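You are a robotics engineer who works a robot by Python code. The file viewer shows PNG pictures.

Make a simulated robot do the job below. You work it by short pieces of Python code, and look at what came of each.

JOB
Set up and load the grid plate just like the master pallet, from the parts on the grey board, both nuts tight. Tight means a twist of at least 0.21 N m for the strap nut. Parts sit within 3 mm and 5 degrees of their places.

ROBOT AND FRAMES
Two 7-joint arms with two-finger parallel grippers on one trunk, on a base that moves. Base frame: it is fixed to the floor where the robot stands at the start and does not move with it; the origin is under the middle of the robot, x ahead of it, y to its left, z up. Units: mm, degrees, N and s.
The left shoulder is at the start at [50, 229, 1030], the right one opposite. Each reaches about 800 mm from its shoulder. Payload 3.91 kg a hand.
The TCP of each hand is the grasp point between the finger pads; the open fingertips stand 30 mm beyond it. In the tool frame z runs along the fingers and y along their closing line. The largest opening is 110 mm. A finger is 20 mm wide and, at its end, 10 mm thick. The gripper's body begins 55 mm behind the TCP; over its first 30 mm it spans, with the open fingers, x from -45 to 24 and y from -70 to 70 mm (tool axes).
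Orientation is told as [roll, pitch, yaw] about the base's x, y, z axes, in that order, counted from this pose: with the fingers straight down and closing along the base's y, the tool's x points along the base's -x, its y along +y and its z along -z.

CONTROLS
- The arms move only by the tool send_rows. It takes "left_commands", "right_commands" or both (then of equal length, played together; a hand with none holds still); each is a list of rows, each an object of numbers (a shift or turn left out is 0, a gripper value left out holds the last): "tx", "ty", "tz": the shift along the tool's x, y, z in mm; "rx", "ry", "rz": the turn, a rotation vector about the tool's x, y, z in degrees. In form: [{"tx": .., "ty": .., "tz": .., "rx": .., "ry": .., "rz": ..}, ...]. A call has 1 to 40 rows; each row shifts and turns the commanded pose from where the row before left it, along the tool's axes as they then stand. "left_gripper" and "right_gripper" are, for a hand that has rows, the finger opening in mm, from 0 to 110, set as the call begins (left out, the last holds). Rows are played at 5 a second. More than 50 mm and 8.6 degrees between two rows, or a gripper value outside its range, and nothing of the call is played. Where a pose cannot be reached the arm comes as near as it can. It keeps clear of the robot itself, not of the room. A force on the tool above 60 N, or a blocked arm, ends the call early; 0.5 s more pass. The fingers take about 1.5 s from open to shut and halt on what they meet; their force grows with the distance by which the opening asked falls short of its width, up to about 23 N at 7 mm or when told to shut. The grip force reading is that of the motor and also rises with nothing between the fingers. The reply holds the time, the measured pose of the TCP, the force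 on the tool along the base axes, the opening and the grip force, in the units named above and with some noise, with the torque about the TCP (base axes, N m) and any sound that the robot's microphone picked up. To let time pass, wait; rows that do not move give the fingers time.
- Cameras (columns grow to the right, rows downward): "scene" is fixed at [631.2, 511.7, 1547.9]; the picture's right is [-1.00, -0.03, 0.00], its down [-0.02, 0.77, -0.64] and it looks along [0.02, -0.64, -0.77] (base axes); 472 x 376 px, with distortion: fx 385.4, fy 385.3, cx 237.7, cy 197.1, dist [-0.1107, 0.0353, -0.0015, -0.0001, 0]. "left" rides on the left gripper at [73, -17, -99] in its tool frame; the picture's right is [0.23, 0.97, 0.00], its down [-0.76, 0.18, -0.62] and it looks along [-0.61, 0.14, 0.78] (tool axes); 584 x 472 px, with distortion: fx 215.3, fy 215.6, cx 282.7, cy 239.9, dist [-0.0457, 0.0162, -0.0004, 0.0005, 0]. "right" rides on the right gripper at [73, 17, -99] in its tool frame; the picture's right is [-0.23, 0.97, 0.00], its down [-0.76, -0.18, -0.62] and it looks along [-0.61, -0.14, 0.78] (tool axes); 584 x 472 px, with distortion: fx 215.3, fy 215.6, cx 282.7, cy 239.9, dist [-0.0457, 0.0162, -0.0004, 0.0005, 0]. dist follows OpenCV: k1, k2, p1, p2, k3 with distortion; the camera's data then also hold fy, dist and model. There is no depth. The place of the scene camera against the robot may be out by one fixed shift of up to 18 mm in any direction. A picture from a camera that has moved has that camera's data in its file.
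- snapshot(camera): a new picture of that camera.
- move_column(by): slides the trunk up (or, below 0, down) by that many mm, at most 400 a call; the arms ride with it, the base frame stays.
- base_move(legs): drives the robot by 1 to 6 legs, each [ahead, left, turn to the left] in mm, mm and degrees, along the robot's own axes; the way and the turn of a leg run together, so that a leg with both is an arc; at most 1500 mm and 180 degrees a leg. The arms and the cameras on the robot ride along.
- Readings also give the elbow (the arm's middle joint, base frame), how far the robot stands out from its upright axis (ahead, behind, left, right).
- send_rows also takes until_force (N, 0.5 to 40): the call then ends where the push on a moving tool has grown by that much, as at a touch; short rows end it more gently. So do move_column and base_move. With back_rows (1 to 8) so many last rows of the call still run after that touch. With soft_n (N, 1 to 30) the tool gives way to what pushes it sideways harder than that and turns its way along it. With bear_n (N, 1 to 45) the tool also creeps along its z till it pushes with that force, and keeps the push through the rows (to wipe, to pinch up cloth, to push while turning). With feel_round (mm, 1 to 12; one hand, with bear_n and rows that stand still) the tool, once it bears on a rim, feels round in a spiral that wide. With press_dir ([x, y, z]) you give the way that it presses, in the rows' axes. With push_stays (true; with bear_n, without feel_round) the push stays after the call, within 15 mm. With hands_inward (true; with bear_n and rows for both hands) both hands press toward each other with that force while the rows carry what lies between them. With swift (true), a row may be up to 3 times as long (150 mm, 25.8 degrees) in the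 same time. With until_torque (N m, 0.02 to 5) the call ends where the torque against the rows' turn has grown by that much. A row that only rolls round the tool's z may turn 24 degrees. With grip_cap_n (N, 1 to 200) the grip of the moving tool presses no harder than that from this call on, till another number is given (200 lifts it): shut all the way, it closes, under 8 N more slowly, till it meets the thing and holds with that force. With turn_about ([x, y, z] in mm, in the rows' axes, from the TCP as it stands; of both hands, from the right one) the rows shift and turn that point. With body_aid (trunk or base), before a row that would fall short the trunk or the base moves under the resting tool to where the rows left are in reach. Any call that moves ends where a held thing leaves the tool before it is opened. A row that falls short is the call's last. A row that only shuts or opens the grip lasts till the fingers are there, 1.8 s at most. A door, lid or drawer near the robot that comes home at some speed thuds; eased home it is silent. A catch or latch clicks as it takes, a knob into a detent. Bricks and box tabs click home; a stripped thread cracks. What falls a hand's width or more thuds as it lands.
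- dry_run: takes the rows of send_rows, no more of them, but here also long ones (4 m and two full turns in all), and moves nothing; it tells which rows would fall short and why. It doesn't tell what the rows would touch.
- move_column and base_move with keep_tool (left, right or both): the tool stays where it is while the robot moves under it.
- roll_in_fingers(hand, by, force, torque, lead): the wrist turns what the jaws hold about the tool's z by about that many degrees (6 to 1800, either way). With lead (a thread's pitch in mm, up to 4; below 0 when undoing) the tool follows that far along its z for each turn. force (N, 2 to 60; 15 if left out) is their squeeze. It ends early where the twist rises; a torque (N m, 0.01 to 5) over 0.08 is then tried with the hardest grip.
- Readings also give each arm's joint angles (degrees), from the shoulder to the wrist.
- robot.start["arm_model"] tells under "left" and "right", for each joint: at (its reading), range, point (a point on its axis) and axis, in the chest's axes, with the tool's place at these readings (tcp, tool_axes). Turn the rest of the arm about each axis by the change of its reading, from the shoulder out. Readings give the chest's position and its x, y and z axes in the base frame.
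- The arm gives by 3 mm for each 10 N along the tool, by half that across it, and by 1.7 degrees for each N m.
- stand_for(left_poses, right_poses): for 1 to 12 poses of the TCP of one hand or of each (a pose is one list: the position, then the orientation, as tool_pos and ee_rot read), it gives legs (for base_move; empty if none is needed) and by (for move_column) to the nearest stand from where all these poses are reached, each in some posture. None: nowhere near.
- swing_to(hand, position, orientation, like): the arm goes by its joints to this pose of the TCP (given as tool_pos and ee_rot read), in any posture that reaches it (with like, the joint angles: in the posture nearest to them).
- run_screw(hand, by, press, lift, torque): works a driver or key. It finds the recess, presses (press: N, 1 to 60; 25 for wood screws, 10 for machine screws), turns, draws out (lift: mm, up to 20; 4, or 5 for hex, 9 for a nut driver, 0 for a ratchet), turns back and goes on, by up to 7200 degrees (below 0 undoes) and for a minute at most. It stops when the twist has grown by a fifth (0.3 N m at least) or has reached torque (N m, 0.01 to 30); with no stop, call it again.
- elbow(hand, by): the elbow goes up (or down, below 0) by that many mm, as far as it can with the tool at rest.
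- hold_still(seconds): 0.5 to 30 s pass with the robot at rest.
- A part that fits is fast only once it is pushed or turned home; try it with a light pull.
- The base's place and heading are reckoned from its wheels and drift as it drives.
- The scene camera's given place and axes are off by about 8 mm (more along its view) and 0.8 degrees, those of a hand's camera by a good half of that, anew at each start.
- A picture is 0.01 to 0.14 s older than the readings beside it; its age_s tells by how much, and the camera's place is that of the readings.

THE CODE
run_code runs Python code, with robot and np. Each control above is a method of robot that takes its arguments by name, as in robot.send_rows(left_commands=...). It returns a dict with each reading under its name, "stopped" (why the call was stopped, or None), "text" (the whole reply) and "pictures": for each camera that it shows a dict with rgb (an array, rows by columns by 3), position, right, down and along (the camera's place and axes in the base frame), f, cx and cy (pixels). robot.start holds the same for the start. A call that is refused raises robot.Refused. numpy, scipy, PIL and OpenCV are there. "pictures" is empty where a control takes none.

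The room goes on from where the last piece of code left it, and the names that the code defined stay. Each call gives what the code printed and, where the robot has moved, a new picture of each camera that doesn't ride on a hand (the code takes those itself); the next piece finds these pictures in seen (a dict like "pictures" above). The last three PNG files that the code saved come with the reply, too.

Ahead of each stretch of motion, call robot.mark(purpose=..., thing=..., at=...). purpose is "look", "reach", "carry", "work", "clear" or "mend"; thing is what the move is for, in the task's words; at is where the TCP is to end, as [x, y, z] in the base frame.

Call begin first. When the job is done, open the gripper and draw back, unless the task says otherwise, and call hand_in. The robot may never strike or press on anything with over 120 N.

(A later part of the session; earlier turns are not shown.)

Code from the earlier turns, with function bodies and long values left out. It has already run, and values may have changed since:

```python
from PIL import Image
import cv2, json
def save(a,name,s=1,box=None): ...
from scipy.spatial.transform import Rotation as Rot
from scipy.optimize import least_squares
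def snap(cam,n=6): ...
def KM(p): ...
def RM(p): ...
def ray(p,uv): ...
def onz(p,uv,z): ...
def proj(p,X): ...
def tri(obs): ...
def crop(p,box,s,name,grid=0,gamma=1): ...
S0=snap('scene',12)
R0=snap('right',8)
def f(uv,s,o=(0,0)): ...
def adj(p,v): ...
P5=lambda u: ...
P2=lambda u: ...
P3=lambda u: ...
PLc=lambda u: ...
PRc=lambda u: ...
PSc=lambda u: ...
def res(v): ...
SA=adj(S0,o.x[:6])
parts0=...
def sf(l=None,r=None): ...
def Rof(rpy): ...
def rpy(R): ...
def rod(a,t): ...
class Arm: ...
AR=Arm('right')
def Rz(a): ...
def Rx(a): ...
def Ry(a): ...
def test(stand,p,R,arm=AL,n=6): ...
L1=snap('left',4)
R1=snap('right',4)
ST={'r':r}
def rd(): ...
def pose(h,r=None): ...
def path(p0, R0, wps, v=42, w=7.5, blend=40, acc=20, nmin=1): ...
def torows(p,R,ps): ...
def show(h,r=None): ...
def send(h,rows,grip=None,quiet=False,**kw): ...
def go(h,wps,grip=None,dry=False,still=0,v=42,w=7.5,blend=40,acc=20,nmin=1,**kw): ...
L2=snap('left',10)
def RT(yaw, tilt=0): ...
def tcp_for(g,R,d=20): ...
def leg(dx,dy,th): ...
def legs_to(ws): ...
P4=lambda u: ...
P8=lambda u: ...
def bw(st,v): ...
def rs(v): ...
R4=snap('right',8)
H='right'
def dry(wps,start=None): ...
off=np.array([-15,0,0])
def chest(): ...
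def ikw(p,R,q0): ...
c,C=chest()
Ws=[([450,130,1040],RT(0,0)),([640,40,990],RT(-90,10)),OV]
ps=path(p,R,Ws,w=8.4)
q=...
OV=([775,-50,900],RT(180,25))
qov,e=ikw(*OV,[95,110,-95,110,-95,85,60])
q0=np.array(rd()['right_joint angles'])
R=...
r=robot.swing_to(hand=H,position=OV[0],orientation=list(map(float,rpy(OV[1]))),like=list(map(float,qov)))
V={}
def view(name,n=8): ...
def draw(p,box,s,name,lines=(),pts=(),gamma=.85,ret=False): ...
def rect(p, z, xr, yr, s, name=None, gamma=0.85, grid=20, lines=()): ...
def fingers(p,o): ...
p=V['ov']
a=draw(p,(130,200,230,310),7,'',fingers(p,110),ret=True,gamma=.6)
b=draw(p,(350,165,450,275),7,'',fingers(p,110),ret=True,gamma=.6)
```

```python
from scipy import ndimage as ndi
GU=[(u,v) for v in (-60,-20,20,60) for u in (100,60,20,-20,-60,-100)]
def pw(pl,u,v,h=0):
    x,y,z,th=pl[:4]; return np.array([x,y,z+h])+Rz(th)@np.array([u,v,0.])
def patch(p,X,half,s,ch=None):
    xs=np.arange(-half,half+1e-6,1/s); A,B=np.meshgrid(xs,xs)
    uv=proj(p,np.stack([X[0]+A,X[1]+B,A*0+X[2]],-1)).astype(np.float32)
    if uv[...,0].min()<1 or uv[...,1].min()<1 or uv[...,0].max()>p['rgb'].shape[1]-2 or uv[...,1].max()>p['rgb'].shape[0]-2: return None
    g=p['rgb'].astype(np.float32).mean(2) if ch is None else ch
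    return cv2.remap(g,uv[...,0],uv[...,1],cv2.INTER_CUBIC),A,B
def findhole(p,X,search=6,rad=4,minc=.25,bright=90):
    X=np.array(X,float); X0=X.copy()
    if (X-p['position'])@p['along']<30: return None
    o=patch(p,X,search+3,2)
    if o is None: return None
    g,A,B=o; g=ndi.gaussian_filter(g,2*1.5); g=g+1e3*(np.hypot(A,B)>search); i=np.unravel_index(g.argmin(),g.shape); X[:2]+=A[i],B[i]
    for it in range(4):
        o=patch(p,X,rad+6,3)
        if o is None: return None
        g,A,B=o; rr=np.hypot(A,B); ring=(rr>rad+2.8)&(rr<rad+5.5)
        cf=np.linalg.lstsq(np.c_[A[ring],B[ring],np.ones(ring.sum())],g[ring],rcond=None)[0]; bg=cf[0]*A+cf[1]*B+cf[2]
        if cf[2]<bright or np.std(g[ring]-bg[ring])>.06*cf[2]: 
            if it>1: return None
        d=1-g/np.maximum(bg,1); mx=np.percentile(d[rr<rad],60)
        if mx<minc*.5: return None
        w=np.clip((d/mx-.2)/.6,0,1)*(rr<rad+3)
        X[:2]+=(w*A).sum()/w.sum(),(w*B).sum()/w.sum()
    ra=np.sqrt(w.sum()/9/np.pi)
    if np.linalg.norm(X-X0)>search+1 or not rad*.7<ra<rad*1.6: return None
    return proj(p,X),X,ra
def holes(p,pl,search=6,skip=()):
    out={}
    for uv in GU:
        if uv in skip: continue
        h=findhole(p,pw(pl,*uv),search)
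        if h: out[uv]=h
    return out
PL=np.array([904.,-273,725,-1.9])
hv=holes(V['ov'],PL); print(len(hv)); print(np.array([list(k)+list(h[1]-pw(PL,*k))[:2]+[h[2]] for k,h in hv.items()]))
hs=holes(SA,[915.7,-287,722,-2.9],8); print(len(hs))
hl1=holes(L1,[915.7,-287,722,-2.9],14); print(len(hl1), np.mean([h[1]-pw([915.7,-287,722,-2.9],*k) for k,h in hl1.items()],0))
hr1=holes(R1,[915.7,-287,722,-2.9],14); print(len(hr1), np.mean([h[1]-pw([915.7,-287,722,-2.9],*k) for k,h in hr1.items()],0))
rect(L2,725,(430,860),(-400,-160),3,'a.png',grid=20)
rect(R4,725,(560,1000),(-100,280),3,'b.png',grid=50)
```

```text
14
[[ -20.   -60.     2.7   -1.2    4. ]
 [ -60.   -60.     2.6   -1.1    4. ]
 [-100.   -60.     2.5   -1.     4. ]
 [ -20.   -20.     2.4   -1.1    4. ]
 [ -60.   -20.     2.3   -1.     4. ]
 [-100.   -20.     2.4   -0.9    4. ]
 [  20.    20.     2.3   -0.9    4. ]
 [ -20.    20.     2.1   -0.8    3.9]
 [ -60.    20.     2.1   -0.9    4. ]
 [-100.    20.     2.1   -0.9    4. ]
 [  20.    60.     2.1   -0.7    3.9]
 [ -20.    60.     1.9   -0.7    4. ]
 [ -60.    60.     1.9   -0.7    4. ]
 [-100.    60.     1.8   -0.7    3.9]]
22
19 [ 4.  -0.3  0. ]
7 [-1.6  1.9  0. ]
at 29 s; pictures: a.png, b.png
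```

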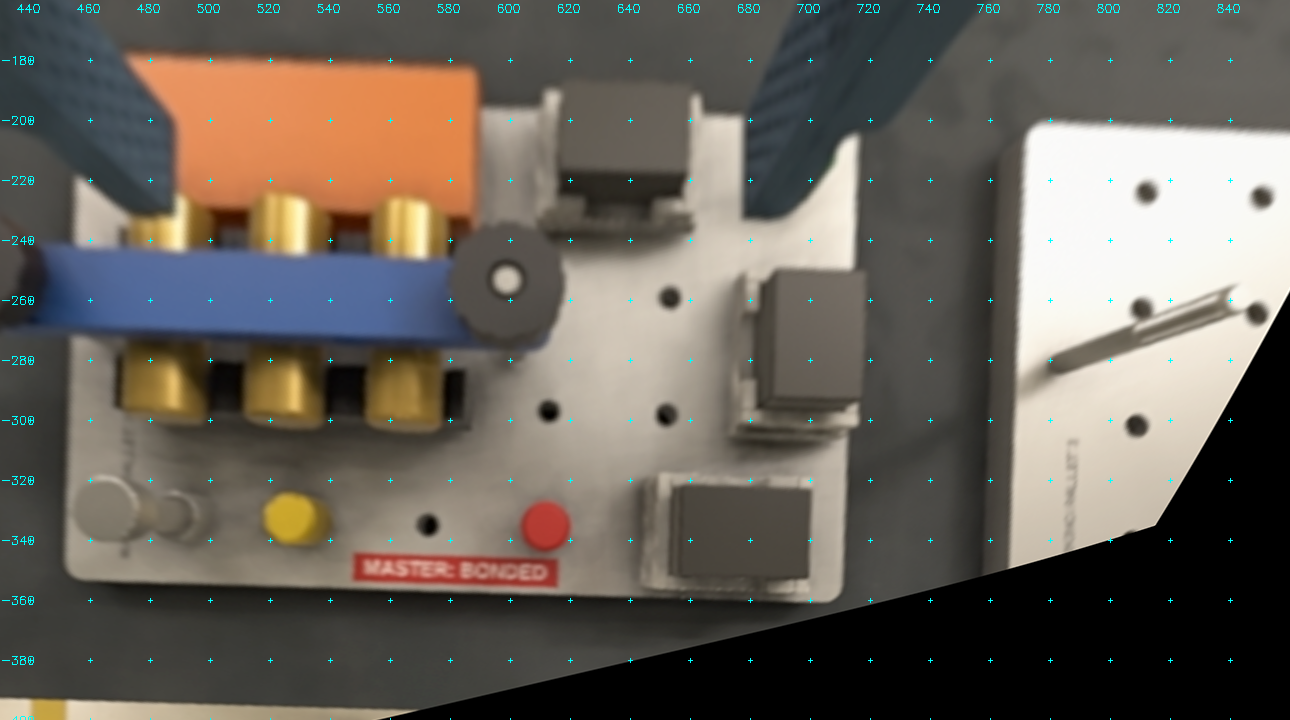

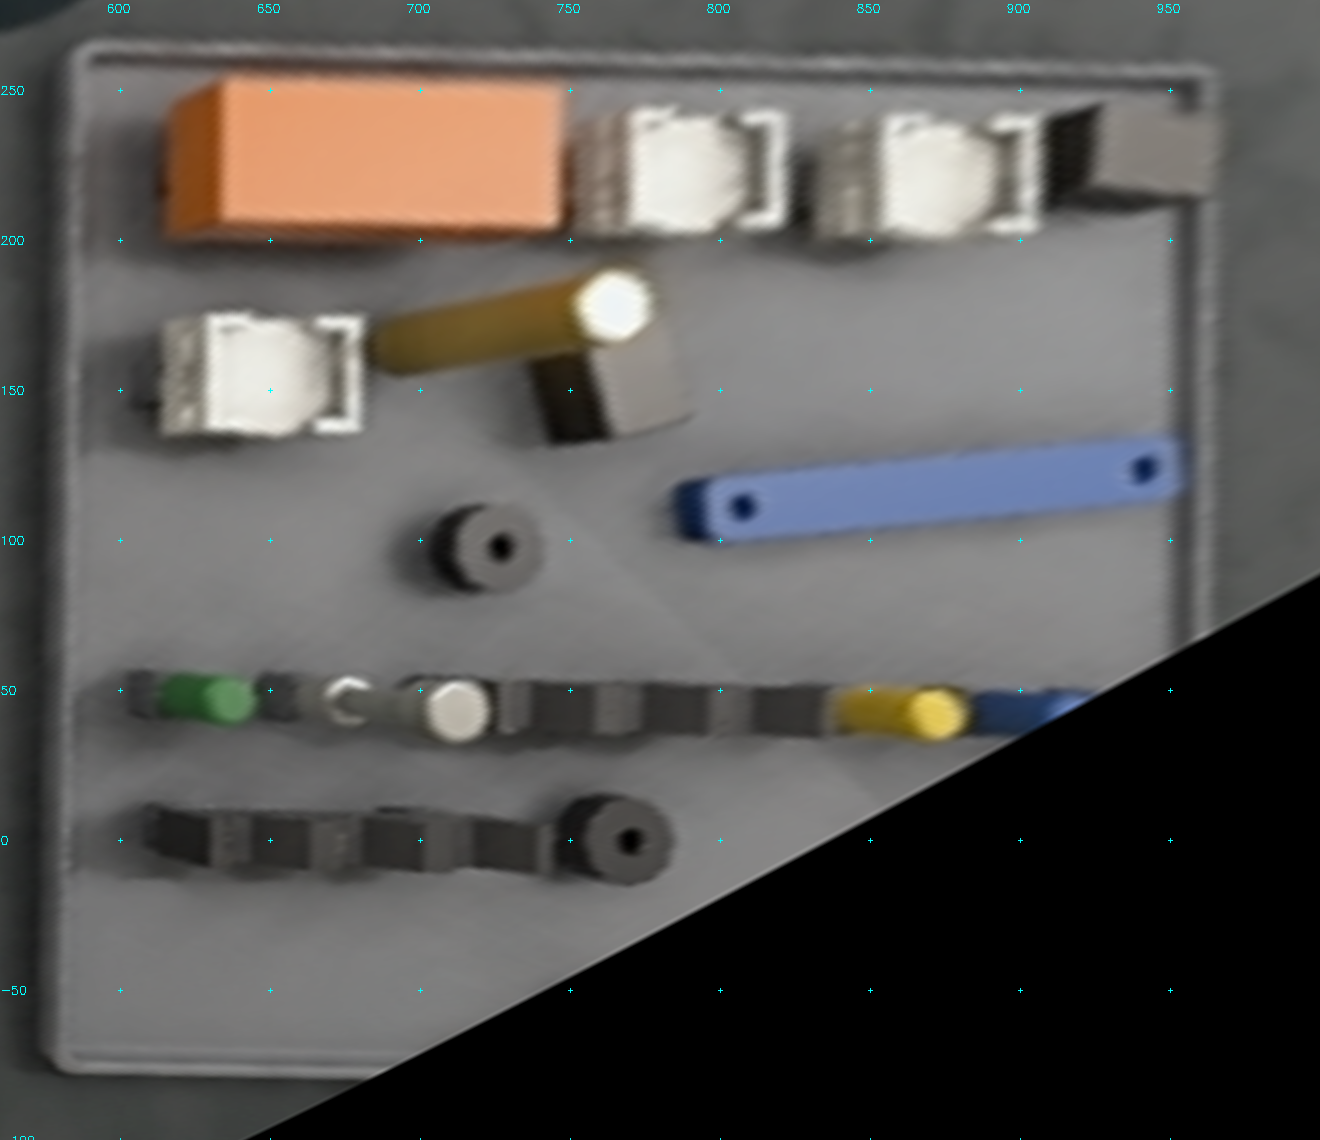

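```python
CAMT=np.array([73.,17,-99])
ax=np.array([[-.2266,.974,0],[-.7617,-.1772,-.6232],[-.607,-.1412,.782]]); U_,s_,Vt_=np.linalg.svd(ax.T); CAMR=U_@Vt_
def mounted(p,m):
    q=dict(p); R=RM(p); q['position']=p['position']+R@m[:3]; R2=R@Rot.from_rotvec(np.radians(m[3:6])).as_matrix(); q['right'],q['down'],q['along']=R2.T; return q
def moved(p,v,c=None):
    q=dict(p); Q=Rot.from_rotvec(np.radians(v[3:6])).as_matrix(); c=p['position'] if c is None else c
    q['position']=c+Q@(p['position']-c)+v[:3]; q['right'],q['down'],q['along']=(Q@RM(p)).T; return q
def rc(p,z,x0,y1,s): return lambda u: proj(p,np.array([x0+u[0]/s,y1-u[1]/s,z]))
def blob(p,uv,r=3.0,sign=-1):
    g=p['rgb'].astype(float).mean(2)*sign; uv=np.array(uv,float)
    for i in range(5):
        xs=np.arange(-r,r+.01,.25);A,B=np.meshgrid(xs,xs)
        t=ndi.map_coordinates(g,[uv[1]+B,uv[0]+A],order=3); m=np.hypot(A,B)<=r
        ring=t[m&(np.hypot(A,B)>r-.8)]; w=np.clip(t-(np.median(ring)*.6+.4*t[m].max()),0,None)*m
        uv+=[(w*A).sum()/w.sum(),(w*B).sum()/w.sum()]
    return uv
o_=rc(V['ov'],720,560,280,2); r4=rc(R4,725,560,280,3); l2=rc(L2,725,430,-160,3)
VW={'ov':V['ov'],'R4':R4,'S':S0,'L2':L2,'R0':R0,'L1':L1}
OB={'st1':{'ov':blob(V['ov'],o_((508,327)),4.5),'R4':blob(R4,r4((743,507))),'S':blob(S0,P5((514,765)),2.6)},
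'st2':{'ov':blob(V['ov'],o_((784,300)),4.5),'R4':blob(R4,r4((1143,468)),2.5),'S':blob(S0,P5((233,768)),2.6)},
'nutA':{'ov':blob(V['ov'],o_((419,552)),4.5),'R4':blob(R4,r4((630,841))),'S':blob(S0,P5((636,571)),2.6)},
'nutB':{'R4':blob(R4,r4((501,547))),'S':blob(S0,P5((697,747)),2.6)},
'yellow':{'ov':o_((585,446)),'R4':r4((936,715)),'S':P5((465,615))},
'red':{'ov':o_((778,451)),'S':P5((292,602))},
'cylA':{'ov':o_((398,678)),'S':P5((652,413))},'cylB':{'ov':o_((766,523)),'S':P5((338,495))},'cylC':{'R4':r4((614,305)),'S':P5((714,836))},
'green':{'R4':r4((230,702)),'S':P5((925,652))},'steel':{'R4':r4((457,711)),'S':P5((831,617))},
'mstud1':{'L2':l2((507,279)),'S':PSc((617,252)),'R0':PRc((533,728))},
'mstud2':{'L2':f((1272,857),4,(100,0)),'S':PSc((1138,290)),'R0':PRc((377,318))},
'mred':{'L2':l2((546,526)),'S':PSc((574,200)),'R0':PRc((368,685)),'ov':o_((55,1257))},
'myel':{'L2':l2((289,518)),'S':PSc((864,218)),'R0':PRc((274,482))},
'msteel':{'L2':l2((106,509)),'S':PSc((1022,163)),'R0':PRc((192,418))},
'mo1':{'L2':l2((479,68)),'S':PSc((652,585)),'R0':PRc((806,567))},
'b1':{'R4':r4((58,1072)),'S':P5((1003,478)),'R0':P2((655,461))},'b2':{'R4':r4((78,43)),'S':P5((968,1130)),'R0':P2((936,420))},
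}
PLo=[912,-285,725,-2.3]
GO={'ov':{k:h[0] for k,h in hv.items()},'S':{k:h[0] for k,h in hs.items()},'L1':{k:h[0] for k,h in hl1.items()},'L2':{k:h[0] for k,h in holes(L2,PLo).items()}}
MA0=[593.5,-276.8,725,-2.2]
GM={'L2':{k:h[0] for k,h in holes(L2,MA0,4).items() if k in ((60,20),(60,-20),(20,-20),(-20,-60))}}
print({k:len(v) for k,v in GO.items()},GM['L2'].keys())
FP=[([10,55,30],f((510,103),7,(130,200))),([-10,55,30],f((588,243),7,(130,200))),([10,-55,30],f((817-700,100),7,(350,165))),([-10,-55,30],f((812-700,285),7,(350,165)))]
FP=[([a[0],-a[1],a[2]],u) for a,u in FP]
print([proj(V['ov'],V['ov']['tcp']+V['ov']['R']@a)-u for a,u in FP])
vn=list(VW); kn=list(OB)
sg={'ov':[.4]*3+[.05]*3,'R4':[.7]*3+[.05]*3,'S':[40,40,15,1,1,3],'L2':[30,30,5,.6,.6,3],'R0':[30,30,1,.1,.1,3],'L1':[30,30,5,.6,.6,3]}
def cams(v):
    m=v[:6]; return {n:moved(mounted(VW[n],m) if n in('ov','R4','R0') else VW[n],v[15+6*i:21+6*i]) for i,n in enumerate(vn)}
def res(v):
    Cc=cams(v); pl=v[6:10]; pit=v[10]; ma=[v[11],v[12],v[8],v[13]]; X=v[15+6*len(vn):].reshape(-1,3); r=[]
    for k,x in zip(kn,X):
        for n,u in OB[k].items(): r+=list((proj(Cc[n],x)-u)/(.3 if k[:2] in('st','nu') else .6))
    for G,q in ((GO,pl),(GM,ma)):
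        for n,d in G.items():
            r+=list(((proj(Cc[n],np.array([pw(q,a*pit,b*pit) for a,b in d]))-np.array(list(d.values())))/.2).ravel())
    pm=mounted(V['ov'],v[:6]); Rt=RM(V['ov'])@CAMR.T; t=V['ov']['position']-Rt@CAMT
    for a,u in FP: r+=list((proj(pm,t+Rt@(np.array(a)*[v[14]/10,1,1]))-u)/1.)
    r+=list(v[:3]/2.5)+list(v[3:6]/.3)+[(pit-1)/.003,(v[14]-10)/.5]
    for i,n in enumerate(vn): r+=list(v[15+6*i:21+6*i]/sg[n])
    return np.array(r)
X0=np.array([tri([((SA if n=='S' else VW[n]),u) for n,u in OB[k].items()])[0] for k in kn])
o=least_squares(res,np.r_[np.zeros(6),906,-274,725,-1.9,1,588,-265,-1.9,10,np.zeros(6*len(vn)),X0.ravel()],loss='soft_l1',x_scale='jac')
np.set_printoptions(precision=2)
v=o.x; cov=np.linalg.inv(o.jac.T@o.jac); sd=np.sqrt(np.diag(cov))
print('mount',v[:6],sd[:6],'\nplate',v[6:11],sd[6:11],'master',v[11:15],'rms',np.sqrt(np.mean(o.fun**2)))
print(v[15:15+6*len(vn)].reshape(-1,6))
PT={k:x for k,x in zip(kn,v[15+6*len(vn):].reshape(-1,3))}
for k,x in PT.items(): print(k,x)
CB=cams(v); MNT=v[:6].copy(); PL=v[6:10].copy(); MA=np.array([v[11],v[12],v[8],v[13]])
```

```text
{'ov': 14, 'S': 22, 'L1': 19, 'L2': 3} dict_keys([(-20, -60), (60, -20), (20, -20), (60, 20)])
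[array([-0.8, -3.4]), array([-0. , -1.1]), array([-3.1, -2.3]), array([-2.3, -1.3])]
mount [ 0.21 -2.34  1.66 -0.53 -0.11 -0.08] [0.46 0.52 0.89 0.12 0.09 0.13] 
plate [ 905.89 -272.6   721.56   -1.48    1.  ] [0.97 0.91 1.31 0.13 0.  ] master [ 584.03 -267.56   -1.03    9.55] rms 0.32070891685152964
[[  0.    -0.04  -0.03   0.     0.     0.  ]
 [  0.02   0.09  -0.02   0.    -0.     0.  ]
 [-15.72  22.36  -4.56   0.63   0.52   1.84]
 [-10.76   8.91   1.55  -0.21  -0.52   0.7 ]
 [-14.51   1.79   0.15   0.01  -0.01   1.35]
 [-10.12  14.98   1.74  -0.31   0.06   0.61]]
st1 [812.7  114.21 723.12]
st2 [947.81 126.81 723.52]
nutA [769.48   3.02 726.5 ]
nutB [727.28 100.32 726.52]
yellow [846.83  46.49 744.94]
red [934.58  44.38 744.41]
cylA [766.53 -60.14 776.82]
cylB [913.59   1.95 777.84]
cylC [707.28 170.04 777.21]
green [621.35  50.65 744.01]
steel [666.38  50.29 770.56]
mstud1 [ 592.08 -267.45  781.42]
mstud2 [ 456.03 -265.22  780.99]
mred [ 603.   -327.77  740.32]
myel [ 523.45 -326.38  741.92]
msteel [ 483.02 -325.78  766.8 ]
mo1 [ 580.61 -187.47  743.43]
b1 [584.98 -76.02 717.9 ]
b2 [592.01 270.97 718.33]
at 29 s; pictures: none, as the robot has not moved
```

```python
a=draw(CB['ov'],(190,180,300,300),7,'',ret=True,gamma=.55); b=draw(CB['ov'],(60,150,170,270),7,'',ret=True,gamma=1.2)
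Image.fromarray(np.hstack([a,b])).save('a.png')
draw(CB['S'],(155,215,260,265),14,'b.png',gamma=.55)
draw(CB['R4'],(0,90,190,260),7,'c.png',gamma=.7)
```

```text
at 29 s; pictures: a.png, b.png, c.png
```

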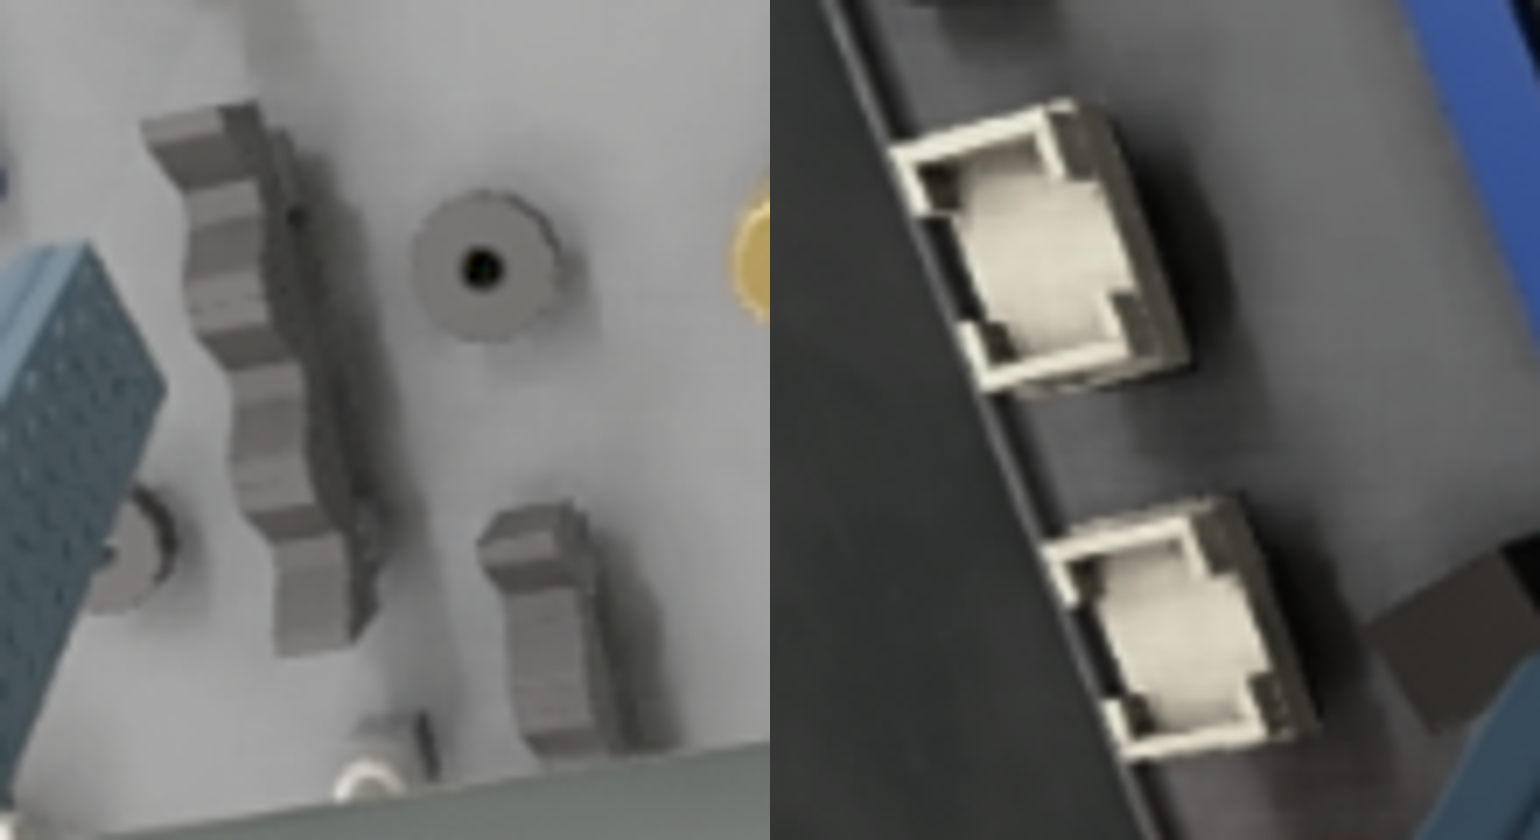

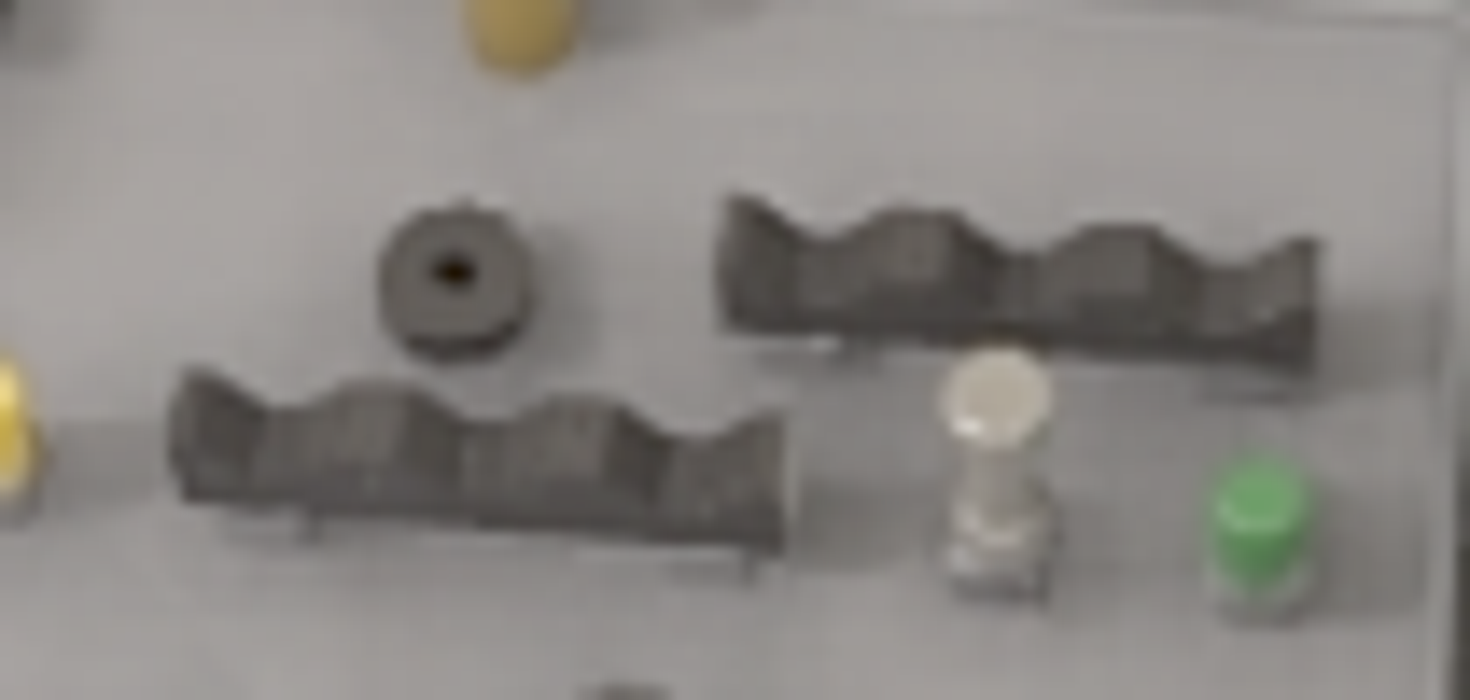

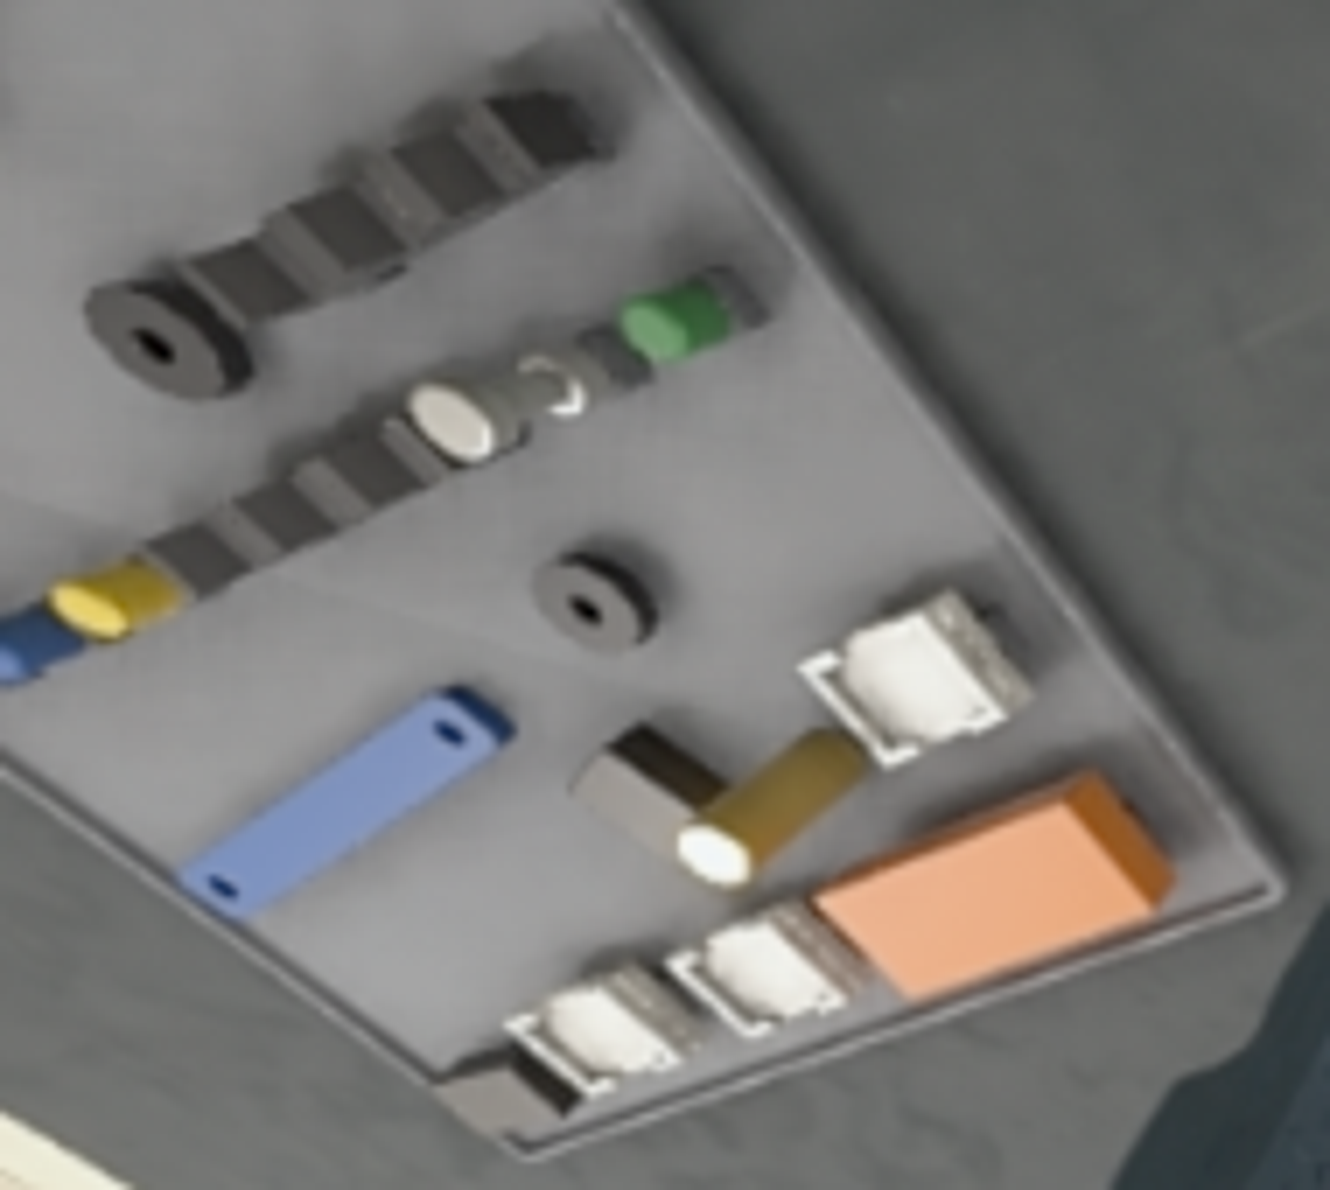

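```python
def W3(ps,pts):  # ps: x,y,z,yaw
    return np.array(pts,float)@Rz(ps[3]).T+np.array(ps[:3])
def rectl(a,b,z): return [[-a,-b,z],[a,-b,z],[a,b,z],[-a,b,z],[-a,-b,z]]
def boxl(ps,L,Wd,Hh):
    a,b=L/2,Wd/2
    return [W3(ps,rectl(a,b,0)),W3(ps,rectl(a,b,Hh))]+[W3(ps,[[x,y,0],[x,y,Hh]]) for x in(-a,a) for y in(-b,b)]
def circ(c,r,n=24): t=np.linspace(0,2*np.pi,n+1); return np.array(c)+r*np.c_[np.cos(t),np.sin(t),0*t]
def grads(p):
    k=id(p['rgb'])
    if k not in GC:
        g=np.log(p['rgb'].astype(np.float32)+12); g=cv2.GaussianBlur(g,(0,0),.5); GC[k]=[ndi.spline_filter(g[...,c]) for c in range(3)]
    return GC[k]
GC={}
def edgefit(model,x0,views,sig,rng_px=(3,2,1.5,1.2),verbose=True):
    # model(x,p)-> list of 3D segments (a,b) that are visible edges in view p
    x=np.array(x0,float); x0=x.copy(); sig=np.array(sig,float)
    for rp in rng_px:
        obs=[]
        for p in views:
            G=grads(p); segs=np.array(model(x,p),float)
            for i,(a,b) in enumerate(segs):
                ua,ub=proj(p,a),proj(p,b); Lp=np.linalg.norm(ub-ua)
                if Lp<1: continue
                n=max(1,int(Lp/2)); ts=(np.arange(n)+.5)/n
                if Lp>6: ts=ts[(ts*Lp>1.2)&((1-ts)*Lp>1.2)]
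                nr=np.array([-(ub-ua)[1],(ub-ua)[0]])/Lp; U=proj(p,a+ts[:,None]*(b-a)); d=np.arange(-rp-.5,rp+.51,.125)
                Q=U[:,None]+d[None,:,None]*nr
                if Q[...,0].min()<1 or Q[...,1].min()<1 or Q[...,0].max()>p['rgb'].shape[1]-2 or Q[...,1].max()>p['rgb'].shape[0]-2: continue
                I=np.stack([ndi.map_coordinates(g,[Q[...,1],Q[...,0]],order=3,prefilter=False) for g in G],-1)
                gm=np.linalg.norm(I[:,8:]-I[:,:-8],axis=-1); dd=d[4:-4]
                for t,u,gg in zip(ts,U,gm):
                    j=gg.argmax()
                    if 0<j<len(dd)-1 and gg[j]>.06: obs.append((views.index(p) if False else [id(w) for w in views].index(id(p)),i,t,u+dd[j]*nr,nr,min(1,gg[j]/.3)))
        vi=np.array([o[0] for o in obs]);si=np.array([o[1] for o in obs]);tt=np.array([o[2] for o in obs]);UU=np.array([o[3] for o in obs]);NN=np.array([o[4] for o in obs]);ww=np.array([o[5] for o in obs])
        def rs(y):
            r=[]
            for k,p in enumerate(views):
                m=vi==k
                if not m.any(): continue
                s=np.array(model(y,p),float)[si[m]]; X=s[:,0]+tt[m,None]*(s[:,1]-s[:,0])
                r.append(((proj(p,X)-UU[m])*NN[m]).sum(1)*ww[m]/.3)
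            return np.concatenate(r+[(y-x0)/sig])
        o=least_squares(rs,x,loss='cauchy',x_scale=np.minimum(sig,1)); x=o.x
    if verbose: print(x,'n',len(obs),'med',np.round(np.median(np.abs(o.fun))*.3,2))
    return x
def segs(L): L=np.array(L); return [(L[i],L[i+1]) for i in range(len(L)-1)]
def mbox(x,p): # x,y,ztop,yaw,L,W : top face only
    return segs(W3(x[:4],rectl(x[4]/2,x[5]/2,0)))
def sheet(items,name,half=45,cols=None,px=420,gamma=.7):
    ims=[]
    for p,X,lines in items:
        u=proj(p,np.array(X,float)); h=int(max(12,min(110,half*p['f']/((np.array(X)-p['position'])@p['along']))))
        box=(int(u[0])-h,int(u[1])-h,int(u[0])+h,int(u[1])+h); s=max(2,int(round(px/(2*h))))
        ims.append(cv2.resize(draw(p,box,s,'',lines,ret=True,gamma=gamma),(px,px),interpolation=cv2.INTER_AREA))
    cols=cols or min(3,len(ims))
    while len(ims)%cols: ims.append(ims[0]*0)
    Image.fromarray(np.vstack([np.hstack(ims[i:i+cols]) for i in range(0,len(ims),cols)])).save(name)
cS,cO,c4=CB['S'],CB['ov'],CB['R4']
F={}
def ini(k,z):
    return onz(cS,P5(parts0[k][0]),z)
for k,z,th,L,Wd,vs in [('orange',746.5,-1,108,47,[cS,c4]),('blkA',734,-8,42,28,[cS,cO]),('blkB',734,103,42,28,[cS,c4]),('blkC',734,-8,42,28,[cS,cO,c4]),('nestA',741,-1,50,38,[cS,c4]),('nestB',741,-1,50,38,[cS,cO,c4]),('nestC',741,-1,50,38,[cS,cO,c4])]:
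    print(k,ini(k,z),end=' '); F[k]=edgefit(mbox,[*ini(k,z),th,L,Wd],vs,[5,5,4,8,4,4])
ln=lambda k:[W3(F[k][:4],rectl(F[k][4]/2,F[k][5]/2,0))]
sheet([(p,F[k][:3],ln(k)) for k in ('blkA','blkB','blkC','nestB') for p in (cS,cO,c4)],'a.png',px=330,cols=4)
sheet([(p,F[k][:3],ln(k)) for k in ('orange','nestA','nestC') for p in (cS,c4)],'b.png',half=65,px=400,cols=3)
```

```text
orange [671.91 223.98 746.5 ] [670.98 225.39 747.51  -1.34 107.99  46.31] n 110 med 0.12
blkA [883.02 -53.29 734.  ] [884.03 -53.66 731.14  -8.33  43.59  29.39] n 62 med 0.14
blkB [764.91 158.29 734.  ] [763.94 162.12 733.23 105.1   46.88  28.44] n 36 med 0.07
blkC [934.46 229.55 734.  ] [936.16 232.27 733.09  -7.86  42.29  30.52] n 70 med 0.18
nestA [641.7  156.02 741.  ] [643.08 155.88 739.83  -0.42  50.99  37.73] n 44 med 0.09
nestB [859.45 220.86 741.  ] [862.3  223.71 738.94  -1.2   49.76  39.11] n 75 med 0.15
nestC [778.22 222.67 741.  ] [780.75 222.11 740.49  -1.31  51.84  35.94] n 68 med 0.15
at 29 s; pictures: a.png, b.png
```

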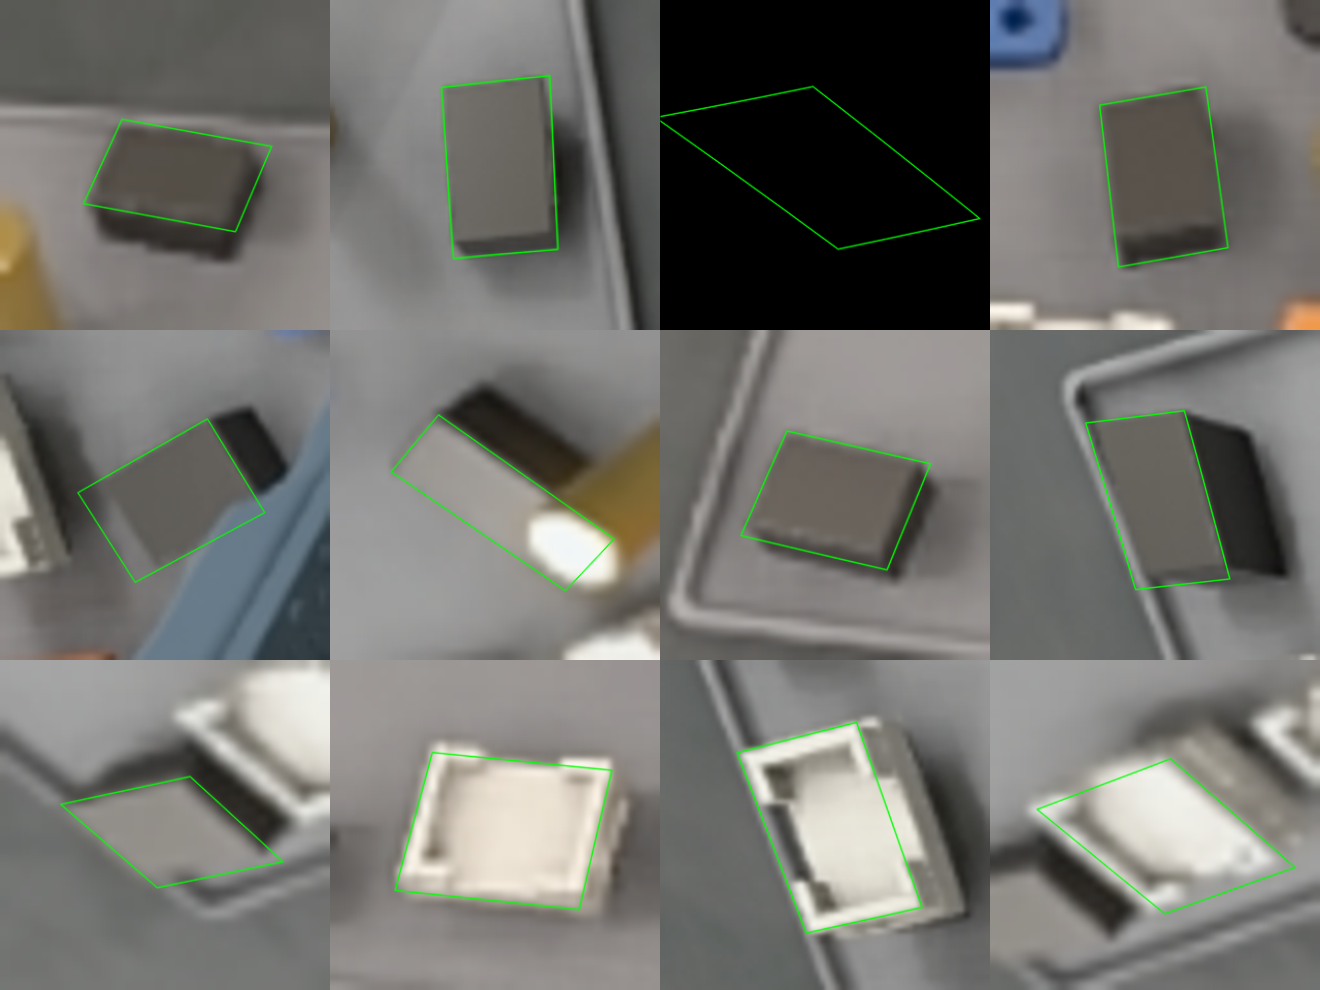

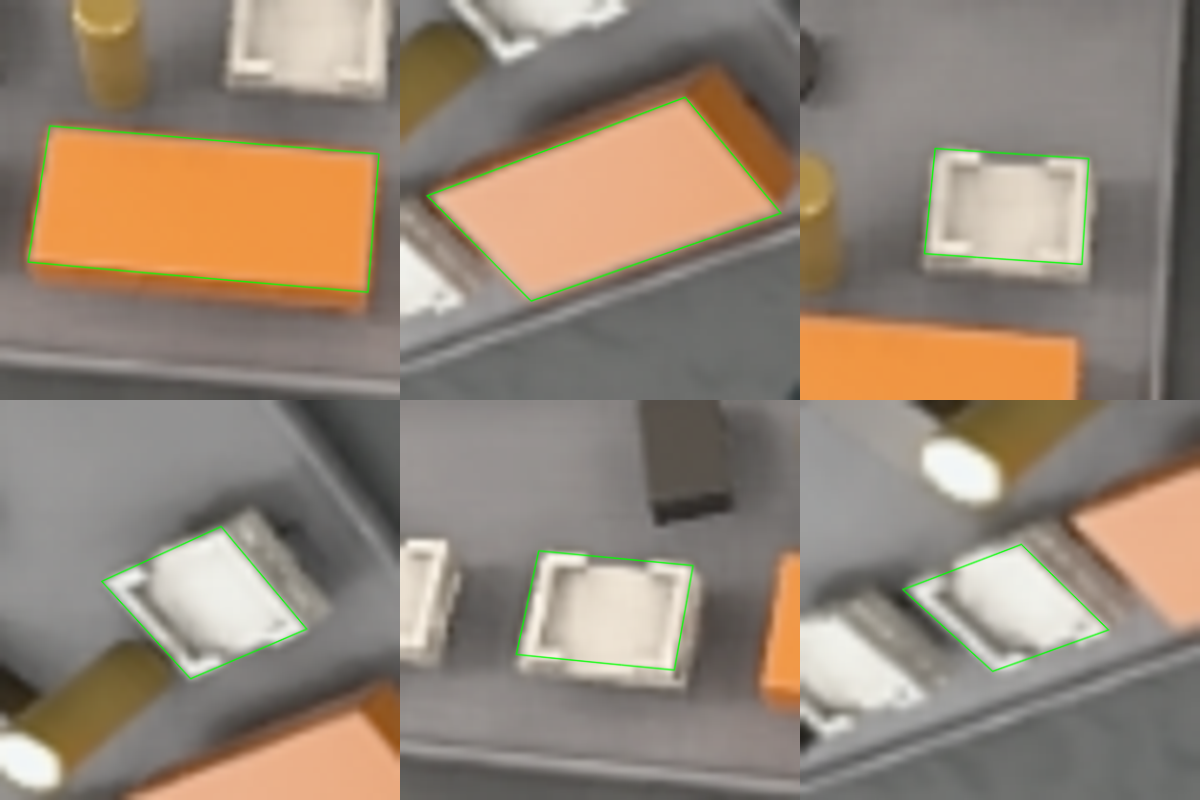

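```python
def vprof(L,pit,hw,dep):
    P=[(-L/2,0)]
    for c in (-pit,0,pit): P+=[(c-hw,0),(c,-dep),(c+hw,0)]
    return P+[(L/2,0)]
def vlines(x):
    pr=vprof(x[4],x[6],x[7],x[8]); b=x[5]/2
    return [W3(x[:4],[[u,s*b,z] for u,z in pr]) for s in(-1,1)]+[W3(x[:4],[[u,-b,z],[u,b,z]]) for u,z in pr]
def mv(x,p):
    Ls=vlines(x); far=0 if p['position'][1]>x[1] else 1
    out=segs(Ls[far])+segs(Ls[2])+segs(Ls[-1])
    for l in Ls[3:-1]: out+=segs(l)
    b=x[5]/2*(1 if far==0 else -1)
    out+=segs(W3(x[:4],[[-x[4]/2,b,-x[9]],[x[4]/2,b,-x[9]]]))
    return out
F['vB']=edgefit(mv,[757,47,742,-1.3,108,16,36,13,11,17],[cS,cO],[4,4,4,2,3,2,2,2,3,3],rng_px=(2,1.5,1.2,1))
F['vA']=edgefit(mv,[664,3,742,-1.3,*F['vB'][4:]],[cS],[4,4,.1,2,.1,.1,.1,.1,.1,.1],rng_px=(3,2,1.5,1.2,1)); F['vA'][2]=F['vB'][2]
sheet([(p,F[k][:3],vlines(F[k])) for k in ('vB','vA') for p in (cS,cO,c4)],'a.png',half=65,px=480,cols=3,gamma=.55)
cL,c0=CB['L2'],CB['R0']
F['mor']=edgefit(mbox,[*pw(MA,-60,59,23),MA[3],108,46],[cS,c0,cL],[4,4,3,1,.3,.3])
print('orange in master frame',Rz(-MA[3])@(F['mor'][:3]-MA[:3]))
def mlines(pl):
    Ls=[circ(pw(pl,u,v),4) for u,v in GU]+[W3(pl,rectl(130,82,0))]
    Ls+=[(W3([*pw(pl,-60,60,23),pl[3]],rectl(54,23,0)),(0,0,255))]
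    for v in (-20,20): Ls+=[(l,(255,0,0)) for l in vlines([*pw(pl,-60,v,F['vB'][9]),pl[3],*F['vB'][4:]])]
    for u,v,t in ((80,-60,0),(100,0,90),(40,60,0)):
        Ls+=[(W3([*pw(pl,u,v,15),pl[3]+t],rectl(25,19,0)),(255,0,255)),(W3([*pw(pl,u,v,26),pl[3]+t],rectl(20,14,0)),(0,255,255))]
    return Ls
draw(cL,(130,0,460,260),4,'b.png',mlines(MA)); 
a=draw(c0,(200,185,300,285),7,'',mlines(MA),ret=True); b=draw(cS,(215,110,315,210),7,'',mlines(MA),ret=True); Image.fromarray(np.hstack([a,b])).save('c.png')
```

```text
[757.25  48.18 748.02  -1.43 107.29  15.42  35.98  12.9   13.83  21.62] n 129 med 0.1
[666.9    1.52 742.    -1.02 107.28  15.39  35.99  12.9   13.83  21.6 ] n 42 med 0.12
[ 526.63 -208.7   742.41   -1.    108.13   46.3 ] n 157 med 0.14
orange in master frame [-58.45  57.81  20.85]
at 29 s; pictures: a.png, b.png, c.png
```

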